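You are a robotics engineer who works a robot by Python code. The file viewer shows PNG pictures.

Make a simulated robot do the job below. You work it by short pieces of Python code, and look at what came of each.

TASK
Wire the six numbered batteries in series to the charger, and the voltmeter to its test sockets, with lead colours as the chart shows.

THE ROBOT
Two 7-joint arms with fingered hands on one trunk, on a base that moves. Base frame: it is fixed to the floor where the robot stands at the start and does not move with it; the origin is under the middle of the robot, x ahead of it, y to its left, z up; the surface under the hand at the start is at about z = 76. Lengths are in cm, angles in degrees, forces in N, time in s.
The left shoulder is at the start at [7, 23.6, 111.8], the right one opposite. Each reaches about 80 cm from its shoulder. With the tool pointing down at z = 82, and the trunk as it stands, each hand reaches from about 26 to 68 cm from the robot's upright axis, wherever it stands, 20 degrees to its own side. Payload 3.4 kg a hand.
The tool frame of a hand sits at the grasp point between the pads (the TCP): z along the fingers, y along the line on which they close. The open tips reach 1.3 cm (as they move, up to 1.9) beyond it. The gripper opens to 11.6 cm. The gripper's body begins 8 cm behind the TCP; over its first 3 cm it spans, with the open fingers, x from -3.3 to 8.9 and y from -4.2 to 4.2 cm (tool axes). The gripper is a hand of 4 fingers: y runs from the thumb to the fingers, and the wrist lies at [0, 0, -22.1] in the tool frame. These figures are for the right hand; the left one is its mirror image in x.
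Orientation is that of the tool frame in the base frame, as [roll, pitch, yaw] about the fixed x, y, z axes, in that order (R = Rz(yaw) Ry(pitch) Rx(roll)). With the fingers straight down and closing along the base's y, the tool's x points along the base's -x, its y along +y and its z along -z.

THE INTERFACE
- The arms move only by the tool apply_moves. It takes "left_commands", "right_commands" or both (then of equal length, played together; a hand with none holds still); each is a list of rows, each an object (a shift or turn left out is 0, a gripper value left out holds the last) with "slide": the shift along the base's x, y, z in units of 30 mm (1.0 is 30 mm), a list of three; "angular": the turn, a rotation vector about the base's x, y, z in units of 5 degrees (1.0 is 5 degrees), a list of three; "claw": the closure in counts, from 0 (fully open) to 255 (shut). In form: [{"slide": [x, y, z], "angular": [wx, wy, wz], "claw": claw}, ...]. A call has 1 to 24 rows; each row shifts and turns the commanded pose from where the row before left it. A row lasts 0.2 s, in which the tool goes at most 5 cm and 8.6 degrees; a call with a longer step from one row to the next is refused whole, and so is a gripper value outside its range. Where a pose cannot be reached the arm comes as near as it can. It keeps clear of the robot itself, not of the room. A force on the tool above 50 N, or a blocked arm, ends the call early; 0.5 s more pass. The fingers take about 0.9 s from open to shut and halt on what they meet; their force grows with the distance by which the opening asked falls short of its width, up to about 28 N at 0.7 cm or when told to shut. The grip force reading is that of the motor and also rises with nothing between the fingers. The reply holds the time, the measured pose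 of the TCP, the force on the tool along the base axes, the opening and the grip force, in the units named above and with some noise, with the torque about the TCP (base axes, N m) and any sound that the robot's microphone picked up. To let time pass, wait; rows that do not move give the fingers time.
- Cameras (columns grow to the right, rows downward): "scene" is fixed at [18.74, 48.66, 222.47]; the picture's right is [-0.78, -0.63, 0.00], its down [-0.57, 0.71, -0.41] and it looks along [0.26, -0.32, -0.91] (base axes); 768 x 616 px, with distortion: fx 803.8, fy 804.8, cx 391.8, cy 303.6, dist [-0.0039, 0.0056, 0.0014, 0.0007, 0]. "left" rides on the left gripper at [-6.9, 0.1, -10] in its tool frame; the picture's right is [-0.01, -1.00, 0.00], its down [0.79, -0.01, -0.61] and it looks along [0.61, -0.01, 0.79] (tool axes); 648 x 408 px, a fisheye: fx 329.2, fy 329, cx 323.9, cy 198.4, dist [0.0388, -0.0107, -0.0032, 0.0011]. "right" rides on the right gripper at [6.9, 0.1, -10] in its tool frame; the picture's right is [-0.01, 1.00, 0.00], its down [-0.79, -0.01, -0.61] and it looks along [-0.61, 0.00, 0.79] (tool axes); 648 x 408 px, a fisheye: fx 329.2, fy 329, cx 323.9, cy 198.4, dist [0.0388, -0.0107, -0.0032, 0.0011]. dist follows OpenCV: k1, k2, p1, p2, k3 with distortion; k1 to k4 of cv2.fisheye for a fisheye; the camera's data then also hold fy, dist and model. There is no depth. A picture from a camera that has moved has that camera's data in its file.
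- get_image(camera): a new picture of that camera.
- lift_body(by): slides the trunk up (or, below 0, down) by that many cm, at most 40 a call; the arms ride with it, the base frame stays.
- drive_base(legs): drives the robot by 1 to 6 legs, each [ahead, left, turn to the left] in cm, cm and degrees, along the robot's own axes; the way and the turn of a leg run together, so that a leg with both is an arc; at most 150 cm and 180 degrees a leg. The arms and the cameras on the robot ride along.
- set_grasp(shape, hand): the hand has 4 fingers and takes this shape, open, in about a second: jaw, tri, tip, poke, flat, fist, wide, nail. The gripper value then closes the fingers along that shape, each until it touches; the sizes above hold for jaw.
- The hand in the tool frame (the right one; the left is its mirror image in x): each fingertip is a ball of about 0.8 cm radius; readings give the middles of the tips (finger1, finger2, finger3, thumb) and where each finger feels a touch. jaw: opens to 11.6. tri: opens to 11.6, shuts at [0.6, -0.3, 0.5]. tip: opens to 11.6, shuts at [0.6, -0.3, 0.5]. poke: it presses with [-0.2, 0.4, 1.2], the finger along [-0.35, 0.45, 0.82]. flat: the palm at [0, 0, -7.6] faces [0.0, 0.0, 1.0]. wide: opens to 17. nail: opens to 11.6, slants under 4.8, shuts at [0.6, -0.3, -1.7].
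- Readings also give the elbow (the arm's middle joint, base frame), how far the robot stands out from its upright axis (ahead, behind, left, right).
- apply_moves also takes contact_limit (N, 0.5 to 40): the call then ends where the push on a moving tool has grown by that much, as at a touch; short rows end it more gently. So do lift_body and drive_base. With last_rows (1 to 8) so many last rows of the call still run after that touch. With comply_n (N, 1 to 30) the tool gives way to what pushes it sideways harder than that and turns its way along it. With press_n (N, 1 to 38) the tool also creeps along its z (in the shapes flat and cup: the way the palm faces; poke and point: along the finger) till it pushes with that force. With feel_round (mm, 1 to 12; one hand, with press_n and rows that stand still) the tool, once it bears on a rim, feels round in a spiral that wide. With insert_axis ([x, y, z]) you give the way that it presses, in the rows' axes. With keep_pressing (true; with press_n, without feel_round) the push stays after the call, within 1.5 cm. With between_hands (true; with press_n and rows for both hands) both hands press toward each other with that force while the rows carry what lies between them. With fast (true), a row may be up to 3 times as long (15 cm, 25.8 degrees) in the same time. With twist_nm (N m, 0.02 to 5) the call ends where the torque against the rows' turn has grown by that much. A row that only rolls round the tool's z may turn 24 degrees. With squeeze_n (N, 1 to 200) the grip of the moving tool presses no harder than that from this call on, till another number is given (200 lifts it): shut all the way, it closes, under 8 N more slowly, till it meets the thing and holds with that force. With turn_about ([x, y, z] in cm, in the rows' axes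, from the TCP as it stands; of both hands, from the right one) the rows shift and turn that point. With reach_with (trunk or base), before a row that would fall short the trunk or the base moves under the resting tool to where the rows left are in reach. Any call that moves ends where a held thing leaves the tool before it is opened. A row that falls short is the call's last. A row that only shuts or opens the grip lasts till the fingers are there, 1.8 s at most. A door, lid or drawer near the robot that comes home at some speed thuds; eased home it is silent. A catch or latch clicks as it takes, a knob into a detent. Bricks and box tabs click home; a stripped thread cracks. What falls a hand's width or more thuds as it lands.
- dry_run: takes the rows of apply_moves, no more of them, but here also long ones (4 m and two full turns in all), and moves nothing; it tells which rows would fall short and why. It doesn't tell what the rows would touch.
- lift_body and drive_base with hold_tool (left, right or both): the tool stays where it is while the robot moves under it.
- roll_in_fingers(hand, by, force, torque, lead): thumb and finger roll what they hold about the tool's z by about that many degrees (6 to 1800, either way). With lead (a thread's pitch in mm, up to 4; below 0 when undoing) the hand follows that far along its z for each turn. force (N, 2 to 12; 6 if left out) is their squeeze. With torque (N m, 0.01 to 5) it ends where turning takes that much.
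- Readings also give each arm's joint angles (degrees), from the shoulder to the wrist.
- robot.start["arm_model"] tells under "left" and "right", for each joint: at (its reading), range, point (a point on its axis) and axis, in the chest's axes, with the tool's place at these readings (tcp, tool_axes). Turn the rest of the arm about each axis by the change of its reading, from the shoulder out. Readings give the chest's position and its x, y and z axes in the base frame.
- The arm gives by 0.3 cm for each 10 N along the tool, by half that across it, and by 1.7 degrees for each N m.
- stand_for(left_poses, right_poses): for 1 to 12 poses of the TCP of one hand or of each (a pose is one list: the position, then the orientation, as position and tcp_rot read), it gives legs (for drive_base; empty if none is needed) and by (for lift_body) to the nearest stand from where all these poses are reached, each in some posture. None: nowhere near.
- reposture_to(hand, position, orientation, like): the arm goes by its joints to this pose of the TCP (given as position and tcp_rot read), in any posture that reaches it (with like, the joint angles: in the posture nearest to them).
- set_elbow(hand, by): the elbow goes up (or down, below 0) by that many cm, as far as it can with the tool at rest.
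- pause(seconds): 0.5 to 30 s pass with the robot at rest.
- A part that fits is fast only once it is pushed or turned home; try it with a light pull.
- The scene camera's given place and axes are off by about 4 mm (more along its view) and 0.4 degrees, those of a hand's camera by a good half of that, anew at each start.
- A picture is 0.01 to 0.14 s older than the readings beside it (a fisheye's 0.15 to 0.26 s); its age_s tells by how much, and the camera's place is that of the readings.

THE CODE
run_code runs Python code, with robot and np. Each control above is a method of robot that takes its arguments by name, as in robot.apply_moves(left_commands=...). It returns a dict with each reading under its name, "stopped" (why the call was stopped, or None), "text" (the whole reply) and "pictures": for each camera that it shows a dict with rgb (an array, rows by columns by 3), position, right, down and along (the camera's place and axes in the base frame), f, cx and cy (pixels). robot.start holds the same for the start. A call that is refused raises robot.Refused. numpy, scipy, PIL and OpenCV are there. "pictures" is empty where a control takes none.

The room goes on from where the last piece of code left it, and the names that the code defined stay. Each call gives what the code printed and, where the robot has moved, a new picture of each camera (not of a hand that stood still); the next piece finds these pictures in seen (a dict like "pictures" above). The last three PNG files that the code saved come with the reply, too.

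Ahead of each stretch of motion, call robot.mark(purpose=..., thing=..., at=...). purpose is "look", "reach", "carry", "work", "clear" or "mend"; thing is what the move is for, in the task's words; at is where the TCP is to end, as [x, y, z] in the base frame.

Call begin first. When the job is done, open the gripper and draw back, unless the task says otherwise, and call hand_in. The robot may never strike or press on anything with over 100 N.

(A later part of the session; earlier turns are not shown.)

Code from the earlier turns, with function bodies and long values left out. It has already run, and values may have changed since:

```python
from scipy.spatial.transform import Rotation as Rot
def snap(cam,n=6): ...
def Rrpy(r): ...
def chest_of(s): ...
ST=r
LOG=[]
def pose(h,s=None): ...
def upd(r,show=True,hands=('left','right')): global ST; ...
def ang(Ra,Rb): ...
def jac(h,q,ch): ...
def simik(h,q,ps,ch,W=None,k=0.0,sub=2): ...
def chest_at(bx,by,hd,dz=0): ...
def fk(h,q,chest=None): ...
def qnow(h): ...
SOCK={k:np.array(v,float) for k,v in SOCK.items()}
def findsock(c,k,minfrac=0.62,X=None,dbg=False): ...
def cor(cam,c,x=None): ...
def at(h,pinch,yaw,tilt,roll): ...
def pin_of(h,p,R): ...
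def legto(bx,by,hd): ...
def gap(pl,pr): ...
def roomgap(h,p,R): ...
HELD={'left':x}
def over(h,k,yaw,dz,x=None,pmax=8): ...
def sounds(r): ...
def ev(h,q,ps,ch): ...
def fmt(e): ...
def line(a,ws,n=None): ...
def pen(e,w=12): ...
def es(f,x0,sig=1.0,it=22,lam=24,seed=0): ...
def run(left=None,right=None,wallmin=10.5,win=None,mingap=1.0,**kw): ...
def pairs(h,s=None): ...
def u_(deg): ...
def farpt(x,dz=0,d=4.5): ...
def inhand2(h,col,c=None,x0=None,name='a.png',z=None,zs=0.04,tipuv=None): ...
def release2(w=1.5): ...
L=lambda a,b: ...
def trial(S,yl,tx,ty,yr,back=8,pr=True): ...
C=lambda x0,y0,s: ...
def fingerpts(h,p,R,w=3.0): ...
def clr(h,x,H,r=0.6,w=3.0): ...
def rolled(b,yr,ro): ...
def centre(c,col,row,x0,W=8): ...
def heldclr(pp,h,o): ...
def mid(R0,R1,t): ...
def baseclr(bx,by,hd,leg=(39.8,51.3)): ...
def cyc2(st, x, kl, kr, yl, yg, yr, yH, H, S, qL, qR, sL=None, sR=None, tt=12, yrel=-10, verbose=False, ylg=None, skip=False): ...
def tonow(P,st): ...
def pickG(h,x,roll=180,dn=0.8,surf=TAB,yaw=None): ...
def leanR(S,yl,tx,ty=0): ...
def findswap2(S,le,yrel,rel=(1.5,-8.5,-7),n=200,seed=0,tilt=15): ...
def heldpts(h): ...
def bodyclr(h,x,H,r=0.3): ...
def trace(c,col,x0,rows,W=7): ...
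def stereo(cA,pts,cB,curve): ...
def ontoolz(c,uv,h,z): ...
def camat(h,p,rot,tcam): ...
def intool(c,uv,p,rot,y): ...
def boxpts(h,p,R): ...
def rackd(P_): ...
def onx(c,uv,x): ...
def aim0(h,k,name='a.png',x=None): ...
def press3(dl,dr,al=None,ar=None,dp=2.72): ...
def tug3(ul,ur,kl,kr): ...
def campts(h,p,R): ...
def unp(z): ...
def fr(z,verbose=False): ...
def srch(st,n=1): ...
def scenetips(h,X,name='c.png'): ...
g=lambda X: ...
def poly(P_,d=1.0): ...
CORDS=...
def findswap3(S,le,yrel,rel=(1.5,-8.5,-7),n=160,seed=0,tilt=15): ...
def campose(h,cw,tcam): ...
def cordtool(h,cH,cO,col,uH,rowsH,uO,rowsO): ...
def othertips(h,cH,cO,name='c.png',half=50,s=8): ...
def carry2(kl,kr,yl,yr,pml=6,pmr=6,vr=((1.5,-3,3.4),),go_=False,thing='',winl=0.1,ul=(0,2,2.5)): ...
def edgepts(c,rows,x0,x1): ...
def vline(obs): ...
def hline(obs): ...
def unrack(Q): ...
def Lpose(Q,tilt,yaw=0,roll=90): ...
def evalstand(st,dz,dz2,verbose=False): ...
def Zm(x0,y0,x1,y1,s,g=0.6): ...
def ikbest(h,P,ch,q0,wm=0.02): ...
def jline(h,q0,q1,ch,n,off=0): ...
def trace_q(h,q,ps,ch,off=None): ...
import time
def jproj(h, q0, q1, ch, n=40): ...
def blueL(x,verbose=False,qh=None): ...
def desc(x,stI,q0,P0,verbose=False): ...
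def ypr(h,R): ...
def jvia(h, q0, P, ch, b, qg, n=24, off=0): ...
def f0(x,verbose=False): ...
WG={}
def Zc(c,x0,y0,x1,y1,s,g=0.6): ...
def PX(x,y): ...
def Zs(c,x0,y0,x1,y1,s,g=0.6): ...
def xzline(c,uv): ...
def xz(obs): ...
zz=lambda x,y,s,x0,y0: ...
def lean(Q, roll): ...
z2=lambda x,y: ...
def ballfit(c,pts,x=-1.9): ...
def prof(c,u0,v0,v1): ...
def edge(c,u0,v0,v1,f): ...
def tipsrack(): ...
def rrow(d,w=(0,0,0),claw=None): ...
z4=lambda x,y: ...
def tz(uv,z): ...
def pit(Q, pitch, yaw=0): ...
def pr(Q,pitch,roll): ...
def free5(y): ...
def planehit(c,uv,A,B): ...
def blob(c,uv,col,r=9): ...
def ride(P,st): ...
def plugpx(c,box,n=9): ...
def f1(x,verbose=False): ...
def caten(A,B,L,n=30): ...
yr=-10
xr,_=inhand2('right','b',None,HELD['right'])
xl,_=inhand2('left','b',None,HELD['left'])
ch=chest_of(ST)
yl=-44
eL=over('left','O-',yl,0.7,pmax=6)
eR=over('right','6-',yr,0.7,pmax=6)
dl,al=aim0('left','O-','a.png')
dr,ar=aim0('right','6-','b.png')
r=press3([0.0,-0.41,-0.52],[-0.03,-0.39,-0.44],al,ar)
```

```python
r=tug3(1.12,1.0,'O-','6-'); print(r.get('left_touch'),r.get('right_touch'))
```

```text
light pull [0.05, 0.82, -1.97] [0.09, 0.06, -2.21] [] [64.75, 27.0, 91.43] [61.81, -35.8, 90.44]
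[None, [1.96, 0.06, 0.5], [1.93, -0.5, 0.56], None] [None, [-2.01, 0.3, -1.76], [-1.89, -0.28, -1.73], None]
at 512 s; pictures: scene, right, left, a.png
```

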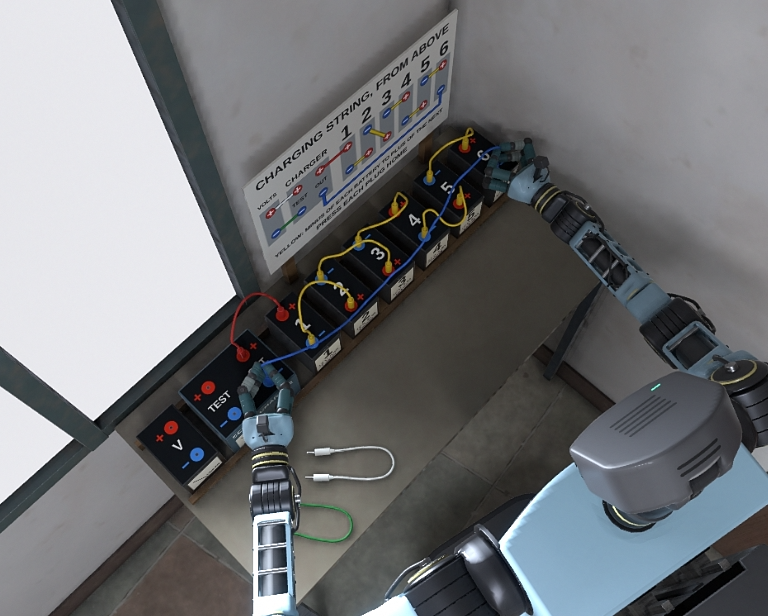

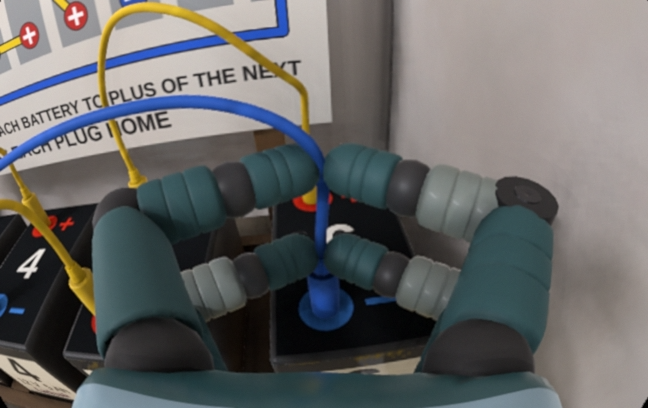

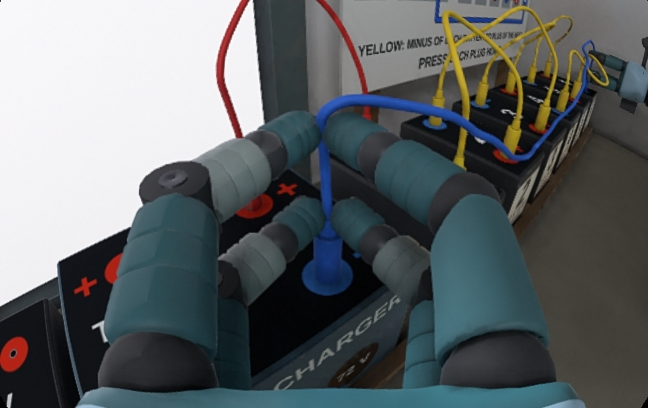

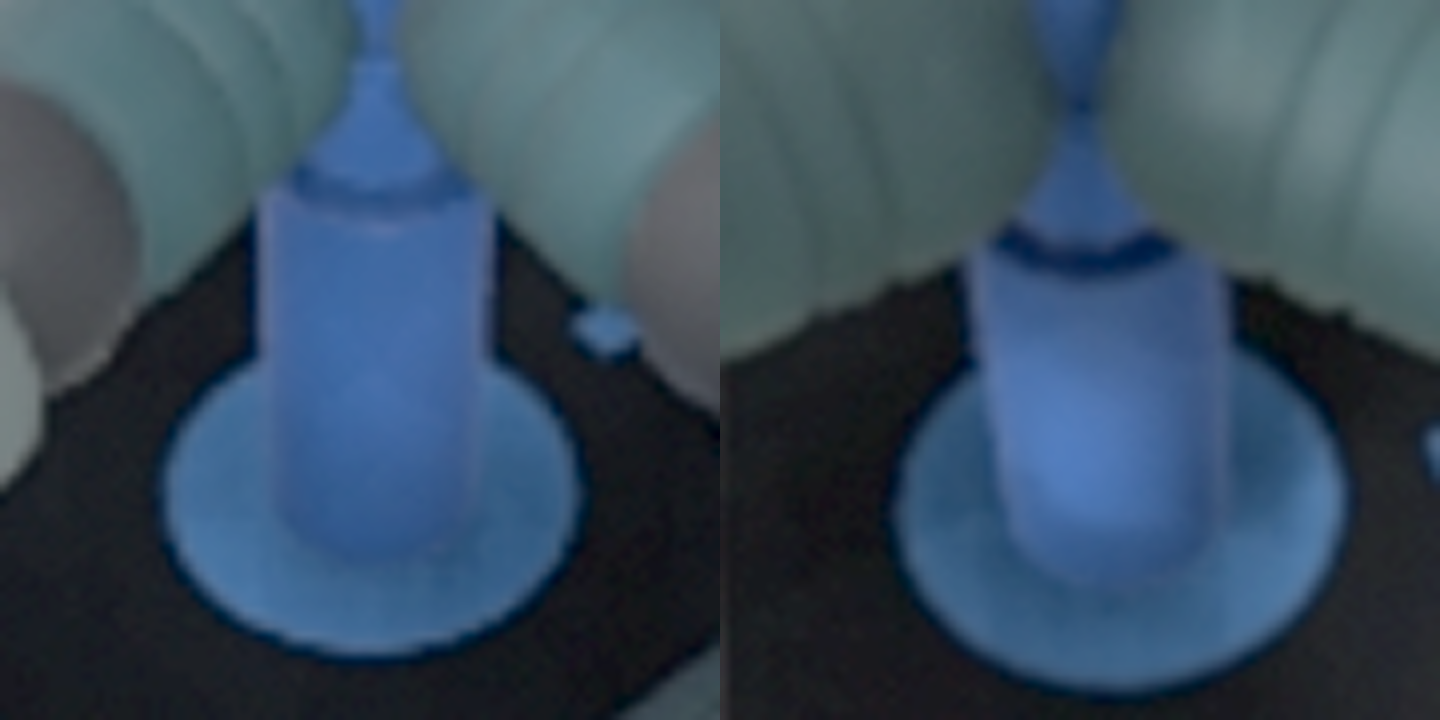

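```python
robot.mark(purpose='clear',thing='blue lead',at=[float(v) for v in pose('left')[0]-pose('left')[1][:,2]*9])
r=release2(); HELD.clear(); print(pairs('left'),pairs('right'),sounds(r),qnow('left'),qnow('right'))
print(WG)
```

```text
(3.23, 3.41) (3.29, 3.21) [] [   1.1   57.8  -32.    96.7 -130.7  -21.9  -89.5] [ 31.3  22.3 -16.1  48.7 -18.   17.5 137.1]
{'w1': array([52.47, 29.3 , 43.93]), 'w2': array([49.65, 32.91, 38.42]), 'g1': array([52.49, 40.4 , 31.25]), 'g2': array([49.91, 44.87, 30.03])}
at 513 s; pictures: scene, right, left
```

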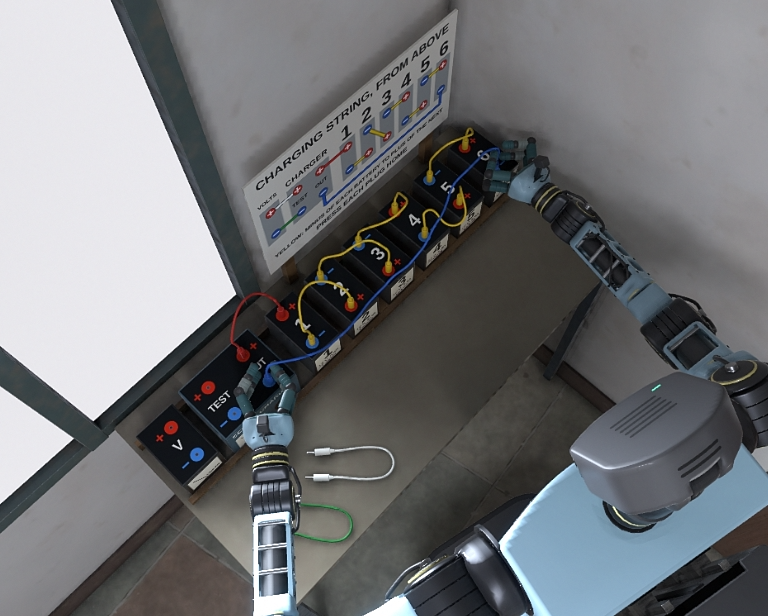

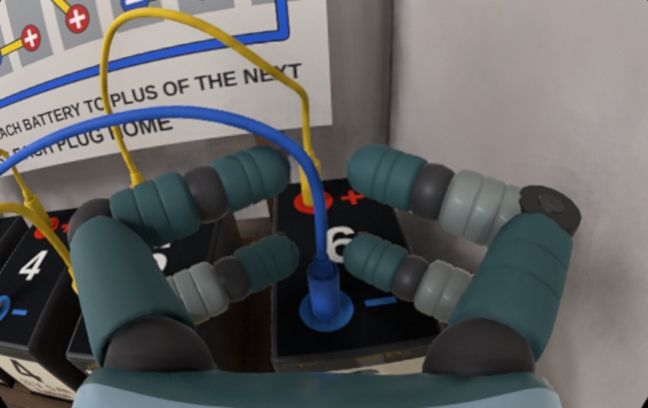

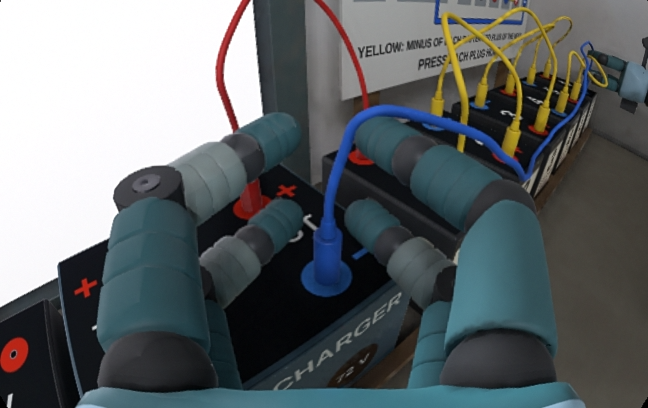

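```python
ch0=chest_of(ST); pL,RL=pose('left'); pR,RR=pose('right'); qL0=qnow('left'); qR0=qnow('right')
retL=[(pL-RL[:,2]*5+[0,0,0.2],RL),(pL-RL[:,2]*11+[0,0,2],RL)]; retR=[(pR-RR[:,2]*5+[0,0,0.3],RR),(pR-RR[:,2]*10+[0,1.5,2],RR)]
qL1=ev('left',qL0,line((pL,RL),retL),ch0)['q']; qR1=ev('right',qR0,line((pR,RR),retR),ch0)['q']; print(qL1.round(),qR1.round())
def cyc3(st,x,kl,kr,yl,yg,yr,yH,H,S,qL,qR,sL=None,sR=None,tt=12,yrel=-10,verbose=False,ylg=-46,dz=8):
    ch=chest_at(*st,dz); sR=sR or fk('right',qR,ch)[:2]; sL=sL or fk('left',qL,ch)[:2]; th=x[2]
    H=np.array(H,float); S=np.array(S,float); top=H+u_(yH)*4.8+[0,0,21.5]; G=S+[0.3,-4,-10.5]
    R=[line(sR,[at('right',farpt(x,14),th*0.8,22,180),at('right',farpt(x,4),th,0,180),at('right',farpt(x,0),th,0,180)])]
    R.append(line(R[-1][-1],[at('right',farpt(x,12),th,0,180),at('right',top,yH,tt,180)]))
    R.append(line(R[-1][-1],[at('right',(top+S+[0.5,-11.5,0])/2+[0,-3,0],(yH+yrel)/2,tt,180),at('right',S+[0.5,-11.5,-7],yrel,15,180)]))
    R.append(line(R[-1][-1],[at('right',S+[-1.5,-14,-7],yrel,28,180),at('right',G-u_(yg)*6+[1,-6,2],(yrel+yg)/2,62,180),at('right',G-u_(yg)*6,yg,90,180),at('right',G,yg,90,180)]))
    R.append(line(R[-1][-1],[at('right',SOCK[kr]+[0,0,7],yr,90,180),at('right',SOCK[kr]+[0,0,3],yr,90,180),at('right',SOCK[kr]-u_(yr)*9+[0,0,5],yr,90,180)]))
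    L_=[line(sL,[at('left',H-u_(ylg)*7+[0,2,3],ylg,90,180),at('left',H,ylg,90,180)])]
    L_.append(line(L_[-1][-1],[leanR(S,yl,9,-3)]))
    L_.append(line(L_[-1][-1],[at('left',SOCK[kl]+[0,0,7],yl,90,180),at('left',SOCK[kl]+[0,0,3],yl,90,180),at('left',SOCK[kl]-u_(yl)*9+[0,0,5],yl,90,180)]))
    E=[];q=qR
    for w in R: e=ev('right',q,w,ch); q=e['q']; E.append(e)
    qRe=q; q=qL
    for w in L_: e=ev('left',q,w,ch); q=e['q']; E.append(e)
    if verbose:
        for e in E: print('    ',fmt(e))
    return sum(pen(e)+max(0,e['dq']-18) for e in E),E,(q,qRe,L_[-1][-1],R[-1][-1])
def both2(z,verbose=False):
    st=(4+z[0]*3,50+z[1]*4,-14+z[2]*7); c=max(0,4-baseclr(*st))*20
    c1,E,(qa,qb,sa,sb)=cyc3(st,WG['w1'],'V+','T+',-52,25+z[3]*6,-3,35+z[4]*5,[50+z[5]*2,30+z[6]*3,89.5],[54+z[7]*2,38+z[8]*3,102],qL1,qR1,yrel=5+z[9]*10,verbose=verbose)
    c2,E,_=cyc3(st,WG['g1'],'V-','T-',-52,25+z[3]*6,-3,28+z[4]*5,[50+z[5]*2,37+z[6]*3,89.5],[53+z[7]*2,39+z[8]*3,102],qa,qb,sa,sb,yrel=5+z[9]*10,verbose=verbose)
    if verbose: print(np.round(st,1),'clr %.1f'%baseclr(*st),c1,c2)
    return c+c1+c2+np.sum(z[3:]**2)*1.5
t=time.time(); print(both2(np.zeros(10),True),time.time()-t)
```

```text
[ -42.   81.   -8.  112. -112.  -42.  -99.] [  3.  32.  -8.  88. -15.   5. 140.]
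     q [ 64  21 -93  69  71 -71  83] elb [ 26.  12. 108.] zmin 99 wall 40.6 margin 24 err 0.0 dq 16
     q [ 93  19 -74  77  87 -96 100] elb [ 29.  13. 122.] zmin 110 wall 51.8 margin 19 err 0.0 dq 5
     q [ 78  30 -82  86  71 -79 127] elb [ 26.   8. 115.] zmin 115 wall 50.9 margin 21 err 0.0 dq 5
     q [  9  29 -41 103 -53  -3 171] elb [ 8. 12. 96.] zmin 96 wall 41.6 margin 0 err 0.0 dq 21
     q [ 10 -10 -25  80 -83 -16 168] elb [14. 29. 94.] zmin 94 wall 55.1 margin 0 err 4.6 dq 18
     q [ -13   -9  -29   99 -122    6 -163] elb [12. 66. 93.] zmin 93 wall 107.8 margin 9 err 0.0 dq 15
     q [ -10  -21  -11  126 -148   51 -147] elb [12. 62. 94.] zmin 94 wall 102.9 margin 2 err 0.0 dq 13
     q [ -66   69  146   68  -38   69 -116] elb [ 14.  99. 119.] zmin 93 wall 103.9 margin 0 err 114.1 dq 152
     q [ 33  -8 -41  62  16 -93  84] elb [22. 27. 99.] zmin 93 wall 64.3 margin 10 err 0.0 dq 51
     q [  75   -3  -44   72   52 -114  104] elb [ 32.  22. 115.] zmin 99 wall 64.5 margin 0 err 0.0 dq 15
     q [  51   18  -44   89   41 -101  115] elb [ 25.  14. 105.] zmin 105 wall 56.2 margin 0 err 0.0 dq 4
     q [  5  26 -38 105  -3  -3 117] elb [ 7. 14. 95.] zmin 95 wall 47.2 margin 18 err 0.0 dq 12
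     q [-11 -23 -15  96 -40  -1 105] elb [ 6. 37. 95.] zmin 93 wall 59.8 margin 0 err 6.3 dq 14
     q [ -66   70  146   69  -41  112 -118] elb [ 15.  99. 119.] zmin 119 wall 140.1 margin 0 err 103.9 dq 42
     q [ -66   70  146   69  -38  115 -125] elb [ 15.  99. 119.] zmin 119 wall 140.1 margin 0 err 80.9 dq 2
     q [ -66   70  145   69  -38  113 -117] elb [ 15.  99. 119.] zmin 119 wall 140.1 margin 0 err 84.1 dq 1
[  4.  50. -14.] clr 5.7 12150.131154125564 27803.28608070859
39953.41723483415 0.4594144821166992
at 513 s; pictures: none, as the robot has not moved
```

```python
def both2(z,verbose=False,only=False):
    st=(5+z[0]*3,55+z[1]*4,-10+z[2]*7); c=max(0,4-baseclr(*st))*20; ch=chest_at(*st,8)
    H=np.array([49+z[5]*2,33+z[6]*3,89.5]); sL=at('left',H-u_(-46)*12+[0,4,5],-46,90,180); q0=np.array([63,45,-112,100,-67,-55,-125.]); qL=simik('left',q0,line(fk('left',q0,ch)[:2],[sL],5),ch,sub=1)[-1][0]
    c1,E,(qa,qb,sa,sb)=cyc3(st,WG['w1'],'V+','T+',-52,20+z[3]*6,-3,35+z[4]*5,H,[55+z[7]*2,39+z[8]*3,102],qL,qR1,yrel=z[9]*10,verbose=verbose); c2=0
    if not only: c2,E,_=cyc3(st,WG['g1'],'V-','T-',-52,20+z[3]*6,-3,28+z[4]*5,H+[0,5,0],[53+z[7]*2,40+z[8]*3,102],qa,qb,sa,sb,yrel=z[9]*10,verbose=verbose)
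    if verbose: print(np.round(st,1),'clr %.1f'%baseclr(*st),c1,c2,'yg',20+z[3]*6,'yH',35+z[4]*5,'H',H,'S',55+z[7]*2,39+z[8]*3,'yrel',z[9]*10,qL.round())
    return c+c1+c2+np.sum(z[3:]**2)*1.5
t=time.time(); c,zW=es(lambda z:both2(z,only=True),np.zeros(10),it=14,lam=20); print(c,time.time()-t); both2(zW,True)
```

```text
33.59770226043466 75.42442107200623
     q [  71   33 -104   74   81  -63   78] elb [ 26.  16. 111.] zmin 100 wall 47.8 margin 23 err 0.0 dq 20
     q [102  39 -86  97  98 -89 104] elb [ 25.  14. 125.] zmin 113 wall 54.7 margin 26 err 0.0 dq 5
     q [ 86  43 -93  77  88 -69  94] elb [ 24.  12. 118.] zmin 118 wall 53.9 margin 27 err 0.0 dq 4
     q [ 43  57 -78  95  65  25  86] elb [ 13.  10. 108.] zmin 108 wall 47.4 margin 35 err 0.0 dq 15
     q [ 26  25 -54  88 120  36   7] elb [17. 21. 97.] zmin 97 wall 53.2 margin 34 err 0.0 dq 24
     q [  64    2 -121   92  -39  -75 -152] elb [ 41.  72. 106.] zmin 106 wall 115.8 margin 12 err 0.0 dq 9
     q [  89   16 -114  103  -19  -51 -162] elb [ 45.  78. 118.] zmin 109 wall 117.2 margin 10 err 0.0 dq 6
     q [  68   38 -113   81  -84  -40 -106] elb [ 42.  89. 110.] zmin 108 wall 122.6 margin 15 err 0.0 dq 15
     q [ -65  -10  -16   77  155   30 -110] elb [-14.  44. 106.] zmin 98 wall 58.8 margin 1 err 74.8 dq 86
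     q [ -64  -10  -21   79  155   29 -110] elb [-14.  44. 105.] zmin 105 wall 83.2 margin 1 err 89.2 dq 1
     q [ -62  -11  -14   80  155   29 -110] elb [-14.  44. 105.] zmin 105 wall 83.4 margin 3 err 90.6 dq 1
     q [-61 -11 -13  81 139 -64 -90] elb [-13.  44. 104.] zmin 104 wall 83.4 margin 4 err 92.9 dq 59
     q [-10  -6 -13 104 163   6 -81] elb [ 6. 37. 93.] zmin 93 wall 78.1 margin 1 err 65.3 dq 70
     q [  50   18 -108  102  -53  -66 -162] elb [ 38.  80. 102.] zmin 102 wall 123.7 margin 5 err 0.0 dq 11
     q [  83   20 -109  108  -20  -53 -169] elb [ 45.  80. 116.] zmin 104 wall 123.7 margin 2 err 0.0 dq 9
     q [  63   46 -111   97  -78  -42 -122] elb [ 40.  92. 109.] zmin 108 wall 125.5 margin 8 err 0.0 dq 12
[  5.4  58.  -13.4] clr 6.3 15.864798066243711 41660.21425734751 yg 26.26438366559232 yH 32.034064883560006 H [45.74 31.61 89.5 ] S 56.321517839209214 32.96222831832205 yrel 17.388344828153674 [  67.   18. -130.  129.  -48.  -95. -162.]
at 513 s; pictures: none, as the robot has not moved
```

```python
for l in LOG:
    if 335<l['time']<372:
        print(l['time'],np.round(l['robot x, y, heading']).tolist(),'L',pin_of('left',*pose('left',l)).round().tolist(),ypr('left',pose('left',l)[1]).round().tolist(),np.round(l['left_joint angles']).astype(int).tolist(),'R',pin_of('right',*pose('right',l)).round().tolist(),ypr('right',pose('right',l)[1]).round().tolist(),np.round(l['right_joint angles']).astype(int).tolist())
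```

```text
336.0 [2.0, 37.0, -10.0] L [44.0, 37.0, 91.0] [-44.0, 90.0, 180.0] [65, 54, -128, 127, -70, -65, -146] R [50.0, 23.0, 77.0] [-152.0, 0.0, 45.0] [39, 1, -42, 60, 26, -90, 131]
337.4 [2.0, 37.0, -10.0] L [44.0, 37.0, 91.0] [-45.0, 90.0, 180.0] [65, 54, -128, 127, -70, -65, -146] R [50.0, 23.0, 80.0] [-62.0, 0.0, 135.0] [39, 2, -42, 66, 26, -96, 132]
340.5 [2.0, 37.0, -10.0] L [44.0, 37.0, 91.0] [-44.0, 90.0, 180.0] [65, 54, -128, 127, -70, -65, -146] R [47.0, 28.0, 102.0] [-8.0, 13.0, 180.0] [60, 9, -54, 98, 47, -115, 151]
342.5 [2.0, 37.0, -10.0] L [44.0, 37.0, 91.0] [-44.0, 90.0, 180.0] [65, 54, -128, 127, -70, -65, -146] R [50.0, 29.0, 111.0] [-3.0, 16.0, 181.0] [81, 8, -59, 86, 62, -110, 149]
344.0 [2.0, 37.0, -10.0] L [44.0, 30.0, 89.0] [-46.0, 94.0, 178.0] [58, 39, -122, 115, -70, -69, -148] R [50.0, 29.0, 110.0] [-3.0, 16.0, 181.0] [81, 8, -59, 86, 62, -110, 149]
345.4 [2.0, 37.0, -10.0] L [45.0, 28.0, 90.0] [-45.0, 102.0, 184.0] [56, 32, -120, 104, -74, -74, -137] R [50.0, 29.0, 110.0] [-3.0, 16.0, 181.0] [81, 8, -59, 86, 62, -111, 149]
347.5 [2.0, 37.0, -10.0] L [46.0, 27.0, 89.0] [-45.0, 102.0, 184.0] [56, 31, -120, 103, -74, -73, -137] R [50.0, 29.0, 110.0] [-3.0, 16.0, 181.0] [81, 8, -59, 86, 62, -111, 149]
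350.4 [2.0, 37.0, -10.0] L [56.0, 27.0, 101.0] [-48.0, 85.0, 172.0] [86, 42, -114, 118, -33, -44, -162] R [57.0, 17.0, 95.0] [-12.0, 15.0, 180.0] [69, 21, -68, 75, 55, -89, 139]
351.8 [2.0, 37.0, -10.0] L [56.0, 27.0, 101.0] [-48.0, 85.0, 172.0] [86, 42, -114, 118, -33, -44, -162] R [57.0, 17.0, 95.0] [-12.0, 15.0, 180.0] [69, 21, -68, 75, 55, -89, 139]
357.3 [2.0, 37.0, -10.0] L [56.0, 27.0, 101.0] [-48.0, 85.0, 172.0] [86, 42, -114, 118, -33, -44, -162] R [52.0, 23.0, 90.0] [36.0, 88.0, 176.0] [13, 37, -44, 102, -17, 5, 138]
358.6 [2.0, 37.0, -10.0] L [56.0, 27.0, 101.0] [-48.0, 85.0, 172.0] [86, 42, -114, 118, -33, -44, -162] R [56.0, 23.0, 91.0] [33.0, 83.0, 172.0] [26, 36, -54, 97, -15, -3, 139]
361.1 [2.0, 37.0, -10.0] L [56.0, 27.0, 101.0] [-48.0, 85.0, 172.0] [86, 42, -114, 118, -33, -44, -162] R [56.0, 23.0, 90.0] [33.0, 83.0, 172.0] [26, 36, -54, 95, -15, -1, 139]
364.8 [2.0, 37.0, -10.0] L [73.0, 26.0, 92.0] [-20.0, 94.0, 180.0] [65, 9, -106, 57, -41, -55, -138] R [72.0, 16.0, 91.0] [26.0, 85.0, 178.0] [49, 15, -54, 43, -12, 18, 145]
365.8 [2.0, 37.0, -10.0] L [73.0, 26.0, 91.0] [-20.0, 94.0, 180.0] [65, 9, -107, 57, -42, -55, -138] R [72.0, 15.0, 91.0] [26.0, 85.0, 178.0] [50, 16, -54, 43, -12, 19, 145]
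368.6 [2.0, 37.0, -10.0] L [72.0, 26.0, 89.0] [-20.0, 95.0, 181.0] [62, 5, -108, 48, -46, -54, -132] R [72.0, 15.0, 88.0] [26.0, 86.0, 178.0] [52, 8, -51, 26, -11, 28, 140]
369.9 [2.0, 37.0, -10.0] L [72.0, 26.0, 89.0] [-20.0, 94.0, 181.0] [63, 8, -107, 54, -44, -55, -136] R [72.0, 15.0, 88.0] [26.0, 86.0, 178.0] [50, 11, -52, 34, -11, 24, 141]
371.9 [2.0, 37.0, -10.0] L [72.0, 26.0, 90.0] [-20.0, 94.0, 181.0] [63, 7, -107, 53, -44, -55, -135] R [72.0, 15.0, 89.0] [26.0, 86.0, 178.0] [50, 11, -52, 34, -11, 24, 141]
at 513 s; pictures: none, as the robot has not moved
```

```python
def par(z): return dict(st=(5+z[0]*2,62+z[1]*4,-16+z[2]*6),yg=22+z[3]*6,yH=5+z[4]*12,H=np.array([49+z[5]*2,42+z[6]*4,89.5]),S=np.array([58+z[7]*2,44+z[8]*3,102]),yrel=-12+z[9]*10,yr=min(4,1+z[10]*3),yl=min(-46,-50+z[11]*4))
def both3(z,verbose=False,only=False,dz=8):
    P=par(z); st=P['st']; c=max(0,4-baseclr(*st))*20; ch=chest_at(*st,dz)
    sL=at('left',P['H']-u_(-46)*9+[0,4,4],-46,90,180); q0=np.array([63,45,-112,100,-67,-55,-125.]); qL=simik('left',q0,line(fk('left',q0,ch)[:2],[sL],5),ch,sub=1)[-1][0]
    c1,E,(qa,qb,sa,sb)=cyc3(st,WG['w1'],'V+','T+',P['yl'],P['yg'],P['yr'],P['yH'],P['H'],P['S'],qL,qR1,yrel=P['yrel'],verbose=verbose,dz=dz); c2=0
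    c1+=max(0,105-E[3]['q'][6])+max(0,105-E[4]['q'][6])
    if not only: c2,E,_=cyc3(st,WG['g1'],'V-','T-',P['yl'],P['yg'],P['yr'],P['yH'],P['H']+[0,2,0],P['S']+[-3,0,0],qa,qb,sa,sb,yrel=P['yrel'],verbose=verbose,dz=dz)
    if verbose: print({k:np.round(v,1) for k,v in P.items()},'clr %.1f'%baseclr(*st),c1,c2,qL.round())
    return c+c1+c2+np.sum(z[3:]**2)*1.5
t=time.time(); both3(np.zeros(12),True); c,zW=es(lambda z:both3(z,only=True),np.zeros(12),sig=0.8,it=14,lam=20); print(c,time.time()-t); both3(zW,True)
```

```text
q [  82   27 -122   66   99  -54   68] elb [ 26.  21. 115.] zmin 100 wall 51.4 margin 22 err 0.0 dq 24
     q [ 118   19 -109   80  111  -77  126] elb [ 26.  25. 132.] zmin 117 wall 60.1 margin 25 err 0.0 dq 7
     q [ 103   22 -120   71  100  -59  133] elb [ 28.  23. 124.] zmin 124 wall 64.5 margin 27 err 0.0 dq 4
     q [ 14  28 -37  94 -49   4 170] elb [10. 24. 96.] zmin 96 wall 53.5 margin 2 err 0.0 dq 19
     q [ 15  11 -26  84 -53  -7 159] elb [13. 31. 94.] zmin 94 wall 66.5 margin 2 err 0.1 dq 22
     q [  55   23 -110  103  -52  -66 -157] elb [ 41.  85. 104.] zmin 104 wall 128.6 margin 10 err 0.0 dq 8
     q [  82   36 -108  114  -25  -49 -169] elb [ 44.  90. 116.] zmin 106 wall 129.9 margin 3 err 0.0 dq 8
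     q [  57   37  -97   81  -81  -34 -118] elb [ 41.  91. 107.] zmin 106 wall 123.6 margin 9 err 0.0 dq 18
     q [ 63  21 -91  71  69 -72  96] elb [ 26.  24. 108.] zmin 98 wall 56.4 margin 9 err 0.0 dq 21
     q [ 92  16 -73  79  81 -99 130] elb [ 30.  25. 122.] zmin 109 wall 63.4 margin 16 err 0.0 dq 5
     q [ 77  32 -79  82  68 -82 136] elb [ 25.  19. 115.] zmin 115 wall 61.5 margin 17 err 0.0 dq 4
     q [  8  31 -35 101 -51   2 171] elb [ 7. 24. 96.] zmin 96 wall 52.8 margin 1 err 0.0 dq 19
     q [  4  22 -30 101 -58 -15 169] elb [ 7. 27. 94.] zmin 94 wall 65.2 margin 0 err 0.0 dq 18
     q [  43   30  -98  106  -59  -58 -162] elb [ 38.  89. 101.] zmin 101 wall 132.1 margin 7 err 0.0 dq 11
     q [  81   36 -109  120  -24  -54 -171] elb [ 44.  89. 115.] zmin 103 wall 132.7 margin 1 err 0.0 dq 15
     q [  60   42 -107   97  -70  -45 -131] elb [ 41.  93. 108.] zmin 107 wall 128.6 margin 7 err 0.0 dq 11
{'st': array([  5.,  62., -16.]), 'yg': np.float64(22.0), 'yH': np.float64(5.0), 'H': array([49. , 42. , 89.5]), 'S': array([ 58.,  44., 102.]), 'yrel': np.float64(-12.0), 'yr': np.float64(1.0), 'yl': np.float64(-50.0)} clr 7.7 121.82197404602582 145.38747421029402 [  55.   44. -118.  130.  -61.  -73. -162.]
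31.46251341602685 65.81502747535706
     q [  71   29 -103   70   81  -64   77] elb [ 26.  16. 111.] zmin 99 wall 46.4 margin 23 err 0.0 dq 19
     q [102  15 -86  72  93 -90 123] elb [ 30.  21. 126.] zmin 113 wall 55.2 margin 25 err 0.0 dq 6
     q [ 86  19 -93  58  84 -71 114] elb [ 30.  20. 118.] zmin 118 wall 61.4 margin 26 err 0.0 dq 4
     q [ 34  32 -55  79  -9  16 144] elb [ 17.  16. 100.] zmin 100 wall 49.2 margin 21 err 0.0 dq 16
     q [ 11   4 -21  85 -26  -5 123] elb [13. 29. 94.] zmin 94 wall 60.2 margin 14 err 0.0 dq 14
     q [  58   28 -111  104  -54  -61 -152] elb [ 40.  83. 106.] zmin 106 wall 126.5 margin 16 err 0.0 dq 8
     q [  83   41 -108  108  -32  -33 -160] elb [ 42.  88. 116.] zmin 108 wall 127.8 margin 12 err 0.0 dq 6
     q [  57   42  -96   78 -105  -32  -94] elb [ 39.  89. 108.] zmin 106 wall 122.0 margin 20 err 0.0 dq 22
     q [ 45  13 -64  70  45 -86  93] elb [ 24.  24. 102.] zmin 94 wall 57.1 margin 24 err 0.0 dq 13
     q [  77    1  -47   71   53 -113  117] elb [ 32.  27. 116.] zmin 102 wall 64.0 margin 2 err 0.0 dq 5
     q [ 60  17 -48  71  46 -93 109] elb [ 28.  20. 108.] zmin 108 wall 62.9 margin 3 err 0.0 dq 5
     q [ 48  42 -81  88  56  20  93] elb [ 18.  12. 105.] zmin 103 wall 50.0 margin 27 err 0.0 dq 20
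     q [ -7  -8  -9 101  52 -12  30] elb [ 6. 36. 93.] zmin 93 wall 55.7 margin 11 err 0.0 dq 28
     q [  36   35  -87  107  -64  -46 -161] elb [ 34.  87. 101.] zmin 101 wall 130.4 margin 9 err 0.0 dq 13
     q [  77   43 -101  114  -28  -35 -171] elb [ 41.  89. 114.] zmin 102 wall 131.2 margin 0 err 0.0 dq 12
     q [  46   50  -87   95  -98  -30 -113] elb [ 35.  93. 106.] zmin 105 wall 128.3 margin 10 err 0.0 dq 21
{'st': array([  4.3,  56.5, -13.8]), 'yg': np.float64(35.9), 'yH': np.float64(11.4), 'H': array([51. , 40. , 89.5]), 'S': array([ 61.4,  41.8, 102. ]), 'yrel': np.float64(3.4), 'yr': np.int64(4), 'yl': np.float64(-53.8)} clr 7.0 7.201635369180881 127.34058242774675 [  59.   51. -119.  131.  -64.  -66. -156.]
at 513 s; pictures: none, as the robot has not moved
```

```python
CORDS=np.vstack([CORDS,poly([[65.09,26.7,86],[65.1,26.6,91.5],[64.9,25.2,94.3],[64.3,22,94.6],[63.5,18,92],[62,12,87.5],[60,0,86]]),poly([SOCK['1-'],SOCK['1-']+[0,0,7],SOCK['1-']+[0.3,-2,12],SOCK['2+']+[0.3,3,13],SOCK['2+']+[0,0,8],SOCK['2+']])])
def par(z,k='w'):
    d=0 if k=='w' else -3
    return dict(st=(4.3+d+z[0]*2,57+z[1]*3,-14+z[2]*5),yg=36+z[3]*4,yH=11+z[4]*10,H=np.array([51+d/2+z[5]*2,40+z[6]*3,89.5]),S=np.array([min(58,57+z[7]*2),42+z[8]*2,102]),yrel=z[9]*8,yr=min(4,3+z[10]*3),yl=min(-48,-53+z[11]*4))
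def one(z,k,verbose=False,qR=None,st=None):
    P=par(z,k); st=st or P['st']; c=max(0,4-baseclr(*st))*20; ch=chest_at(*st,8)
    sL=at('left',P['H']-u_(-46)*9+[0,4,4],-46,90,180); q0=np.array([63,45,-112,100,-67,-55,-125.]); qL=simik('left',q0,line(fk('left',q0,ch)[:2],[sL],5),ch,sub=1)[-1][0]
    kl,kr,x=('V+','T+',WG['w1']) if k=='w' else ('V-','T-',WG['g1'])
    c1,E,out=cyc3(st,x,kl,kr,P['yl'],P['yg'],P['yr'],P['yH'],P['H'],P['S'],qL,qR1 if qR is None else qR,yrel=P['yrel'],verbose=verbose)
    c1+=max(0,105-E[3]['q'][6])+max(0,105-E[4]['q'][6])
    if verbose: print({k:np.round(v,1).tolist() for k,v in P.items()},'clr %.1f'%baseclr(*st),c1,qL.round()); return out
    return c+c1+np.sum(z**2)*1.0
t=time.time(); c,zW=es(lambda z:one(z,'w'),np.zeros(12),sig=0.7,it=12,lam=20); print(c,time.time()-t); outW=one(zW,'w',True)
```

```text
14.864527617305477 56.885504722595215
     q [  71   27 -103   70   81  -64   77] elb [ 26.  16. 111.] zmin 99 wall 46.3 margin 23 err 0.0 dq 20
     q [102  12 -86  66  94 -89 107] elb [ 30.  22. 126.] zmin 113 wall 55.3 margin 26 err 0.0 dq 5
     q [ 88  21 -96  73  81 -71 126] elb [ 29.  18. 119.] zmin 119 wall 60.6 margin 28 err 0.0 dq 4
     q [ 33  33 -59  85 -15  18 149] elb [ 16.  16. 100.] zmin 100 wall 48.8 margin 15 err 0.0 dq 14
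     q [ 12   4 -23  85 -32  -5 130] elb [13. 29. 94.] zmin 94 wall 58.9 margin 12 err 0.0 dq 14
     q [  58   25 -110   99  -52  -60 -151] elb [ 41.  81. 106.] zmin 106 wall 124.3 margin 15 err 0.0 dq 8
     q [  84   53 -110  120  -38  -31 -159] elb [ 41.  92. 117.] zmin 108 wall 126.9 margin 13 err 0.0 dq 7
     q [  62   44 -103   77 -109  -36  -87] elb [ 40.  89. 109.] zmin 107 wall 122.2 margin 22 err 0.0 dq 18
{'st': [4.9, 56.5, -15.3], 'yg': 43.1, 'yH': 22.2, 'H': [53.0, 37.6, 89.5], 'S': [58.0, 45.4, 102.0], 'yrel': 2.7, 'yr': 4, 'yl': -57.5} clr 6.4 1.5024719095106627 [  60.   48. -117.  128.  -60.  -66. -157.]
at 513 s; pictures: none, as the robot has not moved
```

```python
PW=par(zW,'w'); stW=tuple(PW['st'])
t=time.time(); c,zG=es(lambda z:one(z,'g',qR=outW[1],st=stW),zW*np.r_[0,0,0,np.ones(9)],sig=0.7,it=10,lam=20); print(c,time.time()-t); outG=one(zG,'g',True,qR=outW[1],st=stW)
```

```text
24.894253849282915 41.43868613243103
     q [ 49  13 -70  69  50 -84  95] elb [ 25.  23. 103.] zmin 95 wall 56.0 margin 26 err 0.0 dq 13
     q [  89   -9  -54   40   59 -100   93] elb [ 33.  31. 121.] zmin 103 wall 63.3 margin 11 err 0.0 dq 11
     q [ 63  16 -56  73  47 -93 128] elb [ 28.  20. 109.] zmin 109 wall 62.8 margin 13 err 0.0 dq 8
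     q [ 32  35 -59  89   7  12 128] elb [ 15.  15. 100.] zmin 100 wall 51.0 margin 26 err 0.0 dq 13
     q [ -3   5 -20 101 -12  -7 106] elb [ 6. 30. 92.] zmin 92 wall 58.6 margin 20 err 0.0 dq 12
     q [  62   32 -111   99  -56  -55 -144] elb [ 41.  84. 107.] zmin 107 wall 127.4 margin 23 err 0.0 dq 8
     q [  86   49 -112  117  -38  -30 -156] elb [ 42.  90. 118.] zmin 110 wall 129.4 margin 16 err 0.0 dq 7
     q [  59   52 -104   93 -103  -36  -99] elb [ 38.  92. 110.] zmin 108 wall 128.2 margin 26 err 0.0 dq 17
{'st': [0.8, 57.9, -17.6], 'yg': 36.3, 'yH': 24.6, 'H': [57.1, 41.5, 89.5], 'S': [58.0, 43.4, 102.0], 'yrel': -10.5, 'yr': 4, 'yl': -59.5} clr 6.4 1.5539002487549152 [  64.   57. -118.  126.  -64.  -59. -147.]
at 513 s; pictures: none, as the robot has not moved
```

```python
r=run(retL,retR,step=2.6,astep=6,mingap=0.3); print(sounds(r))
ch0=chest_of(ST); q=qnow('left'); P_=fk('left',q,ch0)[:2]; qq=q.copy()
for i in range(400):
    nv=np.linalg.svd(jac('left',qq,ch0)[3])[2][-1]; nv*=np.sign(nv[0]); qq=simik('left',qq+nv*0.5,[P_,P_],ch0,sub=1)[-1][0]
    if i%30==0: print(qq.round(),fk('left',qq,ch0)[2][3].round(1))
    if qq[2]<-118: break
```

```text
left q [ -42   81   -8  112 -112  -42  -99] elb [ 25.  65. 115.] elb zmin 106 wall(elb,wrist) 103.4 86.6 wrist zmin 92 margin 24 err 0.0 dq 13
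 right q [  3  32  -8  88 -15   5 140] elb [  1. -20.  97.] elb zmin 97 wall(elb,wrist) 20.4 11.6 wrist zmin 91 margin 32 err 0.0 dq 10
 rows 5 hand gap 52.4
t 515.4 stopped: None
  left p [56.75, 34.68, 93.63] rot [80.6, 88.4, 36.6] F [-0.2, 0.1, 1.2] T [0.01, -0.02, 0.0] w 1.55 gf 0.0
     q [-42.7, 79.6, -6.2, 111.8, -113.8, -41.1, -97.8] elb [24.89, 65.01, 114.46] tips [[-1.85, 1.59, 0.42], [1.93, 1.61, 0.37], [1.9, -1.62, 0.48], [-1.9, -1.62, 0.51]]
  right p [51.74, -32.65, 92.37] rot [-93.5, -87.4, -96.6] F [0.8, 0.4, 0.0] T [0.01, -0.03, 0.01] w 1.54 gf 0.0
     q [3.8, 32.0, -8.5, 86.3, -13.4, 5.5, 138.1] elb [0.82, -19.9, 97.11] tips [[1.9, 1.59, -1.74], [-1.95, 1.67, -1.65], [-1.95, -1.62, -1.77], [1.89, -1.62, -1.62]]
    left joints allow a turn about the tool's z of: [110.0, -270.0]
    right joints allow a turn about the tool's z of: [110.0, -360.0]
    stands out: [63.1, 26.3, 57.2, 44.3]
    chest position: [2.97, 19.47, 120.08]
[]
[ -43.   80.   -6.  112. -114.  -41.  -98.] [ 24.6  65.3 114.4]
[ -36.   85.  -16.  112. -108.  -45. -100.] [ 26.2  65.  115.8]
[ -26.   86.  -27.  112. -106.  -47. -101.] [ 26.9  64.8 116.3]
[ -16.   87.  -38.  112. -105.  -48. -101.] [ 27.3  64.7 116.6]
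[  -5.   88.  -49.  112. -105.  -49. -102.] [ 27.5  64.7 116.8]
[   5.   88.  -59.  112. -104.  -49. -102.] [ 27.7  64.6 116.9]
[  16.   88.  -70.  112. -104.  -49. -102.] [ 27.8  64.6 117. ]
[  26.   88.  -81.  112. -104.  -50. -102.] [ 27.9  64.5 117.1]
[  37.   88.  -92.  112. -104.  -50. -102.] [ 28.   64.5 117.2]
[  47.   88. -102.  112. -103.  -50. -102.] [ 28.1  64.5 117.2]
[  58.   88. -113.  112. -103.  -51. -102.] [ 28.2  64.4 117.3]
at 515 s; pictures: scene, right, left
```

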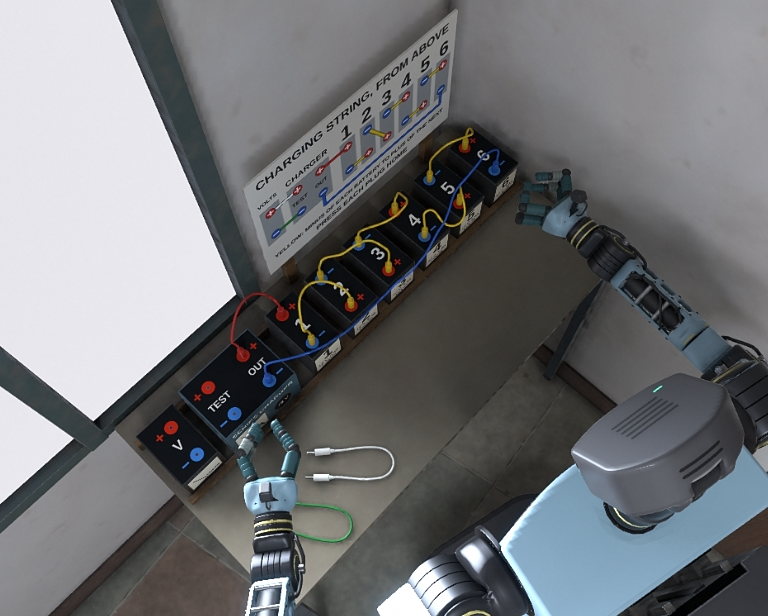

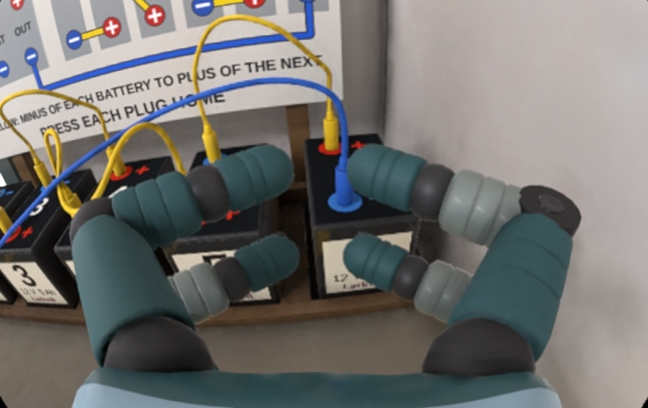

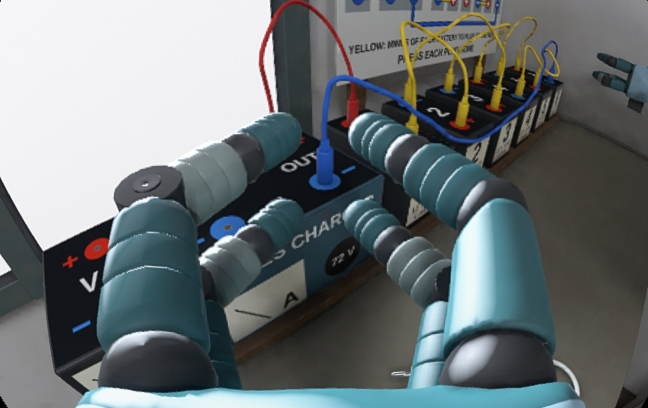

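```python
chW=chest_at(*stW,8); wL=at('left',PW['H']-u_(-46)*11+[0,4,5],-46,90,180); wl_=tonow(wL,stW); x=WG['w1']
hR=at('right',farpt(x,12),x[2]*0.85,17,180); hr_=tonow(hR,stW); print(wl_[0],hr_[0])
q0=np.array([63,45,-112,120,-62,-62,-150.]); qw=simik('left',q0,line(fk('left',q0,ch0)[:2],[wl_],5),ch0,sub=1)[-1][0]; print(qw.round())
for P_ in jline('left',qnow('left'),qw,ch0,8): print(pin_of('left',*P_).round(),ypr('left',P_[1]).round(),'room %.1f'%roomgap('left',*P_),'cords %.1f'%bodyclr('left',P_,CORDS))
pR,RR=pose('right'); wr=[(pR+[-4,6,0.5],mid(RR,hr_[1],0.2)),((pR+hr_[0])/2+[-4,2,1],mid(RR,hr_[1],0.55)),hr_]; ps_=line((pR,RR),wr); e=ev('right',qnow('right'),ps_,ch0); print(fmt(e)); print(trace_q('right',qnow('right'),ps_,ch0)[::2].round().astype(int))
print([round(bodyclr('right',P_,CORDS),1) for P_ in ps_],[round(roomgap('right',*P_),1) for P_ in ps_],gap(wl_,hr_))
x0,y0,t0=ST['robot x, y, heading']
for u in np.linspace(0,1,6):
    st=(x0+(stW[0]-x0)*u,y0+(stW[1]-y0)*u,t0+(stW[2]-t0)*u); print(np.round(st),'clr %.1f'%baseclr(*st),[(round(bodyclr(h,ride(P_,st),CORDS),1),round(roomgap(h,*ride(P_,st)),1)) for h,P_ in (('left',wl_),('right',hr_))])
```

```text
[42.18 10.26 96.4 ] [ 46.58 -12.42  87.81]
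[  59.   51. -118.  132.  -62.  -67. -158.]
[57. 34. 92.] [-44.  90. 178.] room 6.9 cords 10.3
[56. 32. 92.] [-41.  95. 182.] room 7.8 cords 9.2
[55. 29. 93.] [-38.  98. 186.] room 8.7 cords 8.3
[54. 25. 94.] [-36. 100. 190.] room 9.8 cords 8.3
[53. 21. 95.] [-36. 101. 192.] room 10.7 cords 9.2
[50. 17. 95.] [-38. 100. 193.] room 11.9 cords 10.9
[48. 14. 96.] [-42.  98. 192.] room 13.3 cords 13.4
[45. 11. 96.] [-46.  95. 187.] room 14.8 cords 16.0
[42. 10. 94.] [-50.  90. 180.] room 15.5 cords 17.8
q [ 62  47 -73  97  72 -71  86] elb [ 13. -28. 111.] zmin 100 wall 8.6 margin 26 err 0.0 dq 17
[[  0  43 -14  97 -10  -3 142]
 [  5  65 -30 111   2 -15 145]
 [ 31  74 -56 115  32 -22 124]
 [ 44  70 -64 115  56 -38 102]
 [ 52  59 -66 108  65 -57  91]
 [ 59  46 -70  97  70 -73  85]]
[7.9, 8.9, 9.6, 9.4, 9.3, 9.5, 9.7, 8.4, 7.4, 6.3, 4.8, 3.7] [4.6, 7.0, 9.3, 10.7, 12.1, 12.9, 13.6, 13.3, 12.9, 12.6, 11.4, 10.0] 13.873227460687609
[  3.  20. -19.] clr 16.6 [(17.8, 15.5), (3.7, 10.0)]
[  3.  27. -19.] clr 10.6 [(17.7, 15.5), (8.3, 9.8)]
[  4.  34. -18.] clr 5.9 [(18.4, 15.5), (8.5, 9.5)]
[  4.  42. -17.] clr 3.6 [(20.1, 15.5), (8.1, 9.3)]
[  4.  49. -16.] clr 4.7 [(24.0, 15.5), (7.4, 9.1)]
[  5.  57. -15.] clr 6.4 [(29.2, 15.9), (7.6, 8.2)]
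at 515 s; pictures: none, as the robot has not moved
```

```python
robot.mark(purpose='reach',thing='white lead',at=[float(v) for v in at('right',farpt(WG['w1'],0),WG['w1'][2],0,180)[0]])
rpy=[float(v) for v in Rot.from_matrix(wl_[1]).as_euler('xyz',degrees=True)]; print(rpy,ang(Rrpy(rpy),wl_[1]))
r=upd(robot.reposture_to(hand='left',position=[float(v) for v in wl_[0]],orientation=rpy,like=[float(v) for v in qw])); print(sounds(r))
print('right in the drive',[round(bodyclr('right',ride(pose('right'),(x0+(stW[0]-x0)*u,y0+(stW[1]-y0)*u,t0+(stW[2]-t0)*u)),CORDS),1) for u in np.linspace(0,1,8)])
if not r['stopped']:
    r=upd(robot.drive_base(legs=[legto(*stW)])); print(r['robot x, y, heading'],sounds(r))
```

```text
[50.11282474528101, 90.0, 0.0] 1.3787683728642127e-14
t 518.8 stopped: None
  left p [42.1, 10.2, 96.34] rot [161.4, 89.8, 111.2] F [0.7, -0.8, -0.1] T [0.0, 0.0, 0.01] w 1.55 gf 0.0
     q [54.5, 52.6, -114.1, 132.2, -63.2, -64.9, -159.4] elb [37.71, 53.67, 108.3] tips [[-1.85, 1.59, 0.42], [1.93, 1.61, 0.37], [1.9, -1.62, 0.48], [-1.9, -1.62, 0.51]]
  right p [51.9, -32.72, 92.42] rot [-93.0, -87.5, -97.1] F [0.1, -0.9, 0.0] T [-0.04, 0.02, -0.01] w 1.54 gf 0.0
     q [3.7, 31.9, -8.4, 86.2, -13.5, 5.6, 138.1] elb [0.82, -19.9, 97.11] tips [[1.9, 1.59, -1.74], [-1.95, 1.67, -1.65], [-1.95, -1.62, -1.77], [1.89, -1.62, -1.62]]
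    stands out: [63.2, 26.3, 50.7, 44.4]
    chest position: [3.01, 19.3, 120.32]
[]
right in the drive [7.8, 4.9, 2.6, 2.5, 4.9, 6.0, 5.4, 5.1]
t 521.6 stopped: None
  left p [45.03, 50.82, 96.47] rot [171.7, 89.8, 125.8] F [0.2, -0.3, -0.7] T [0.0, 0.04, -0.02] w 1.55 gf 0.0
     q [54.5, 52.6, -114.1, 132.3, -63.2, -64.9, -159.4] elb [36.93, 93.64, 108.31] tips [[-1.85, 1.59, 0.42], [1.93, 1.61, 0.37], [1.9, -1.62, 0.48], [-1.9, -1.62, 0.51]]
  right p [57.84, 8.7, 92.49] rot [-93.2, -87.4, -92.8] F [-0.5, 0.3, -0.4] T [0.01, 0.02, 0.0] w 1.54 gf 0.1
     q [3.7, 31.9, -8.4, 86.3, -13.5, 5.5, 138.1] elb [6.26, 17.69, 97.04] tips [[1.9, 1.59, -1.74], [-1.95, 1.67, -1.65], [-1.95, -1.62, -1.77], [1.89, -1.62, -1.62]]
    stands out: [63.1, 26.3, 50.7, 44.3]
    chest position: [5.23, 57.07, 120.15]
[5.29, 56.98, -15.4] []
at 522 s; pictures: scene, right, left
```

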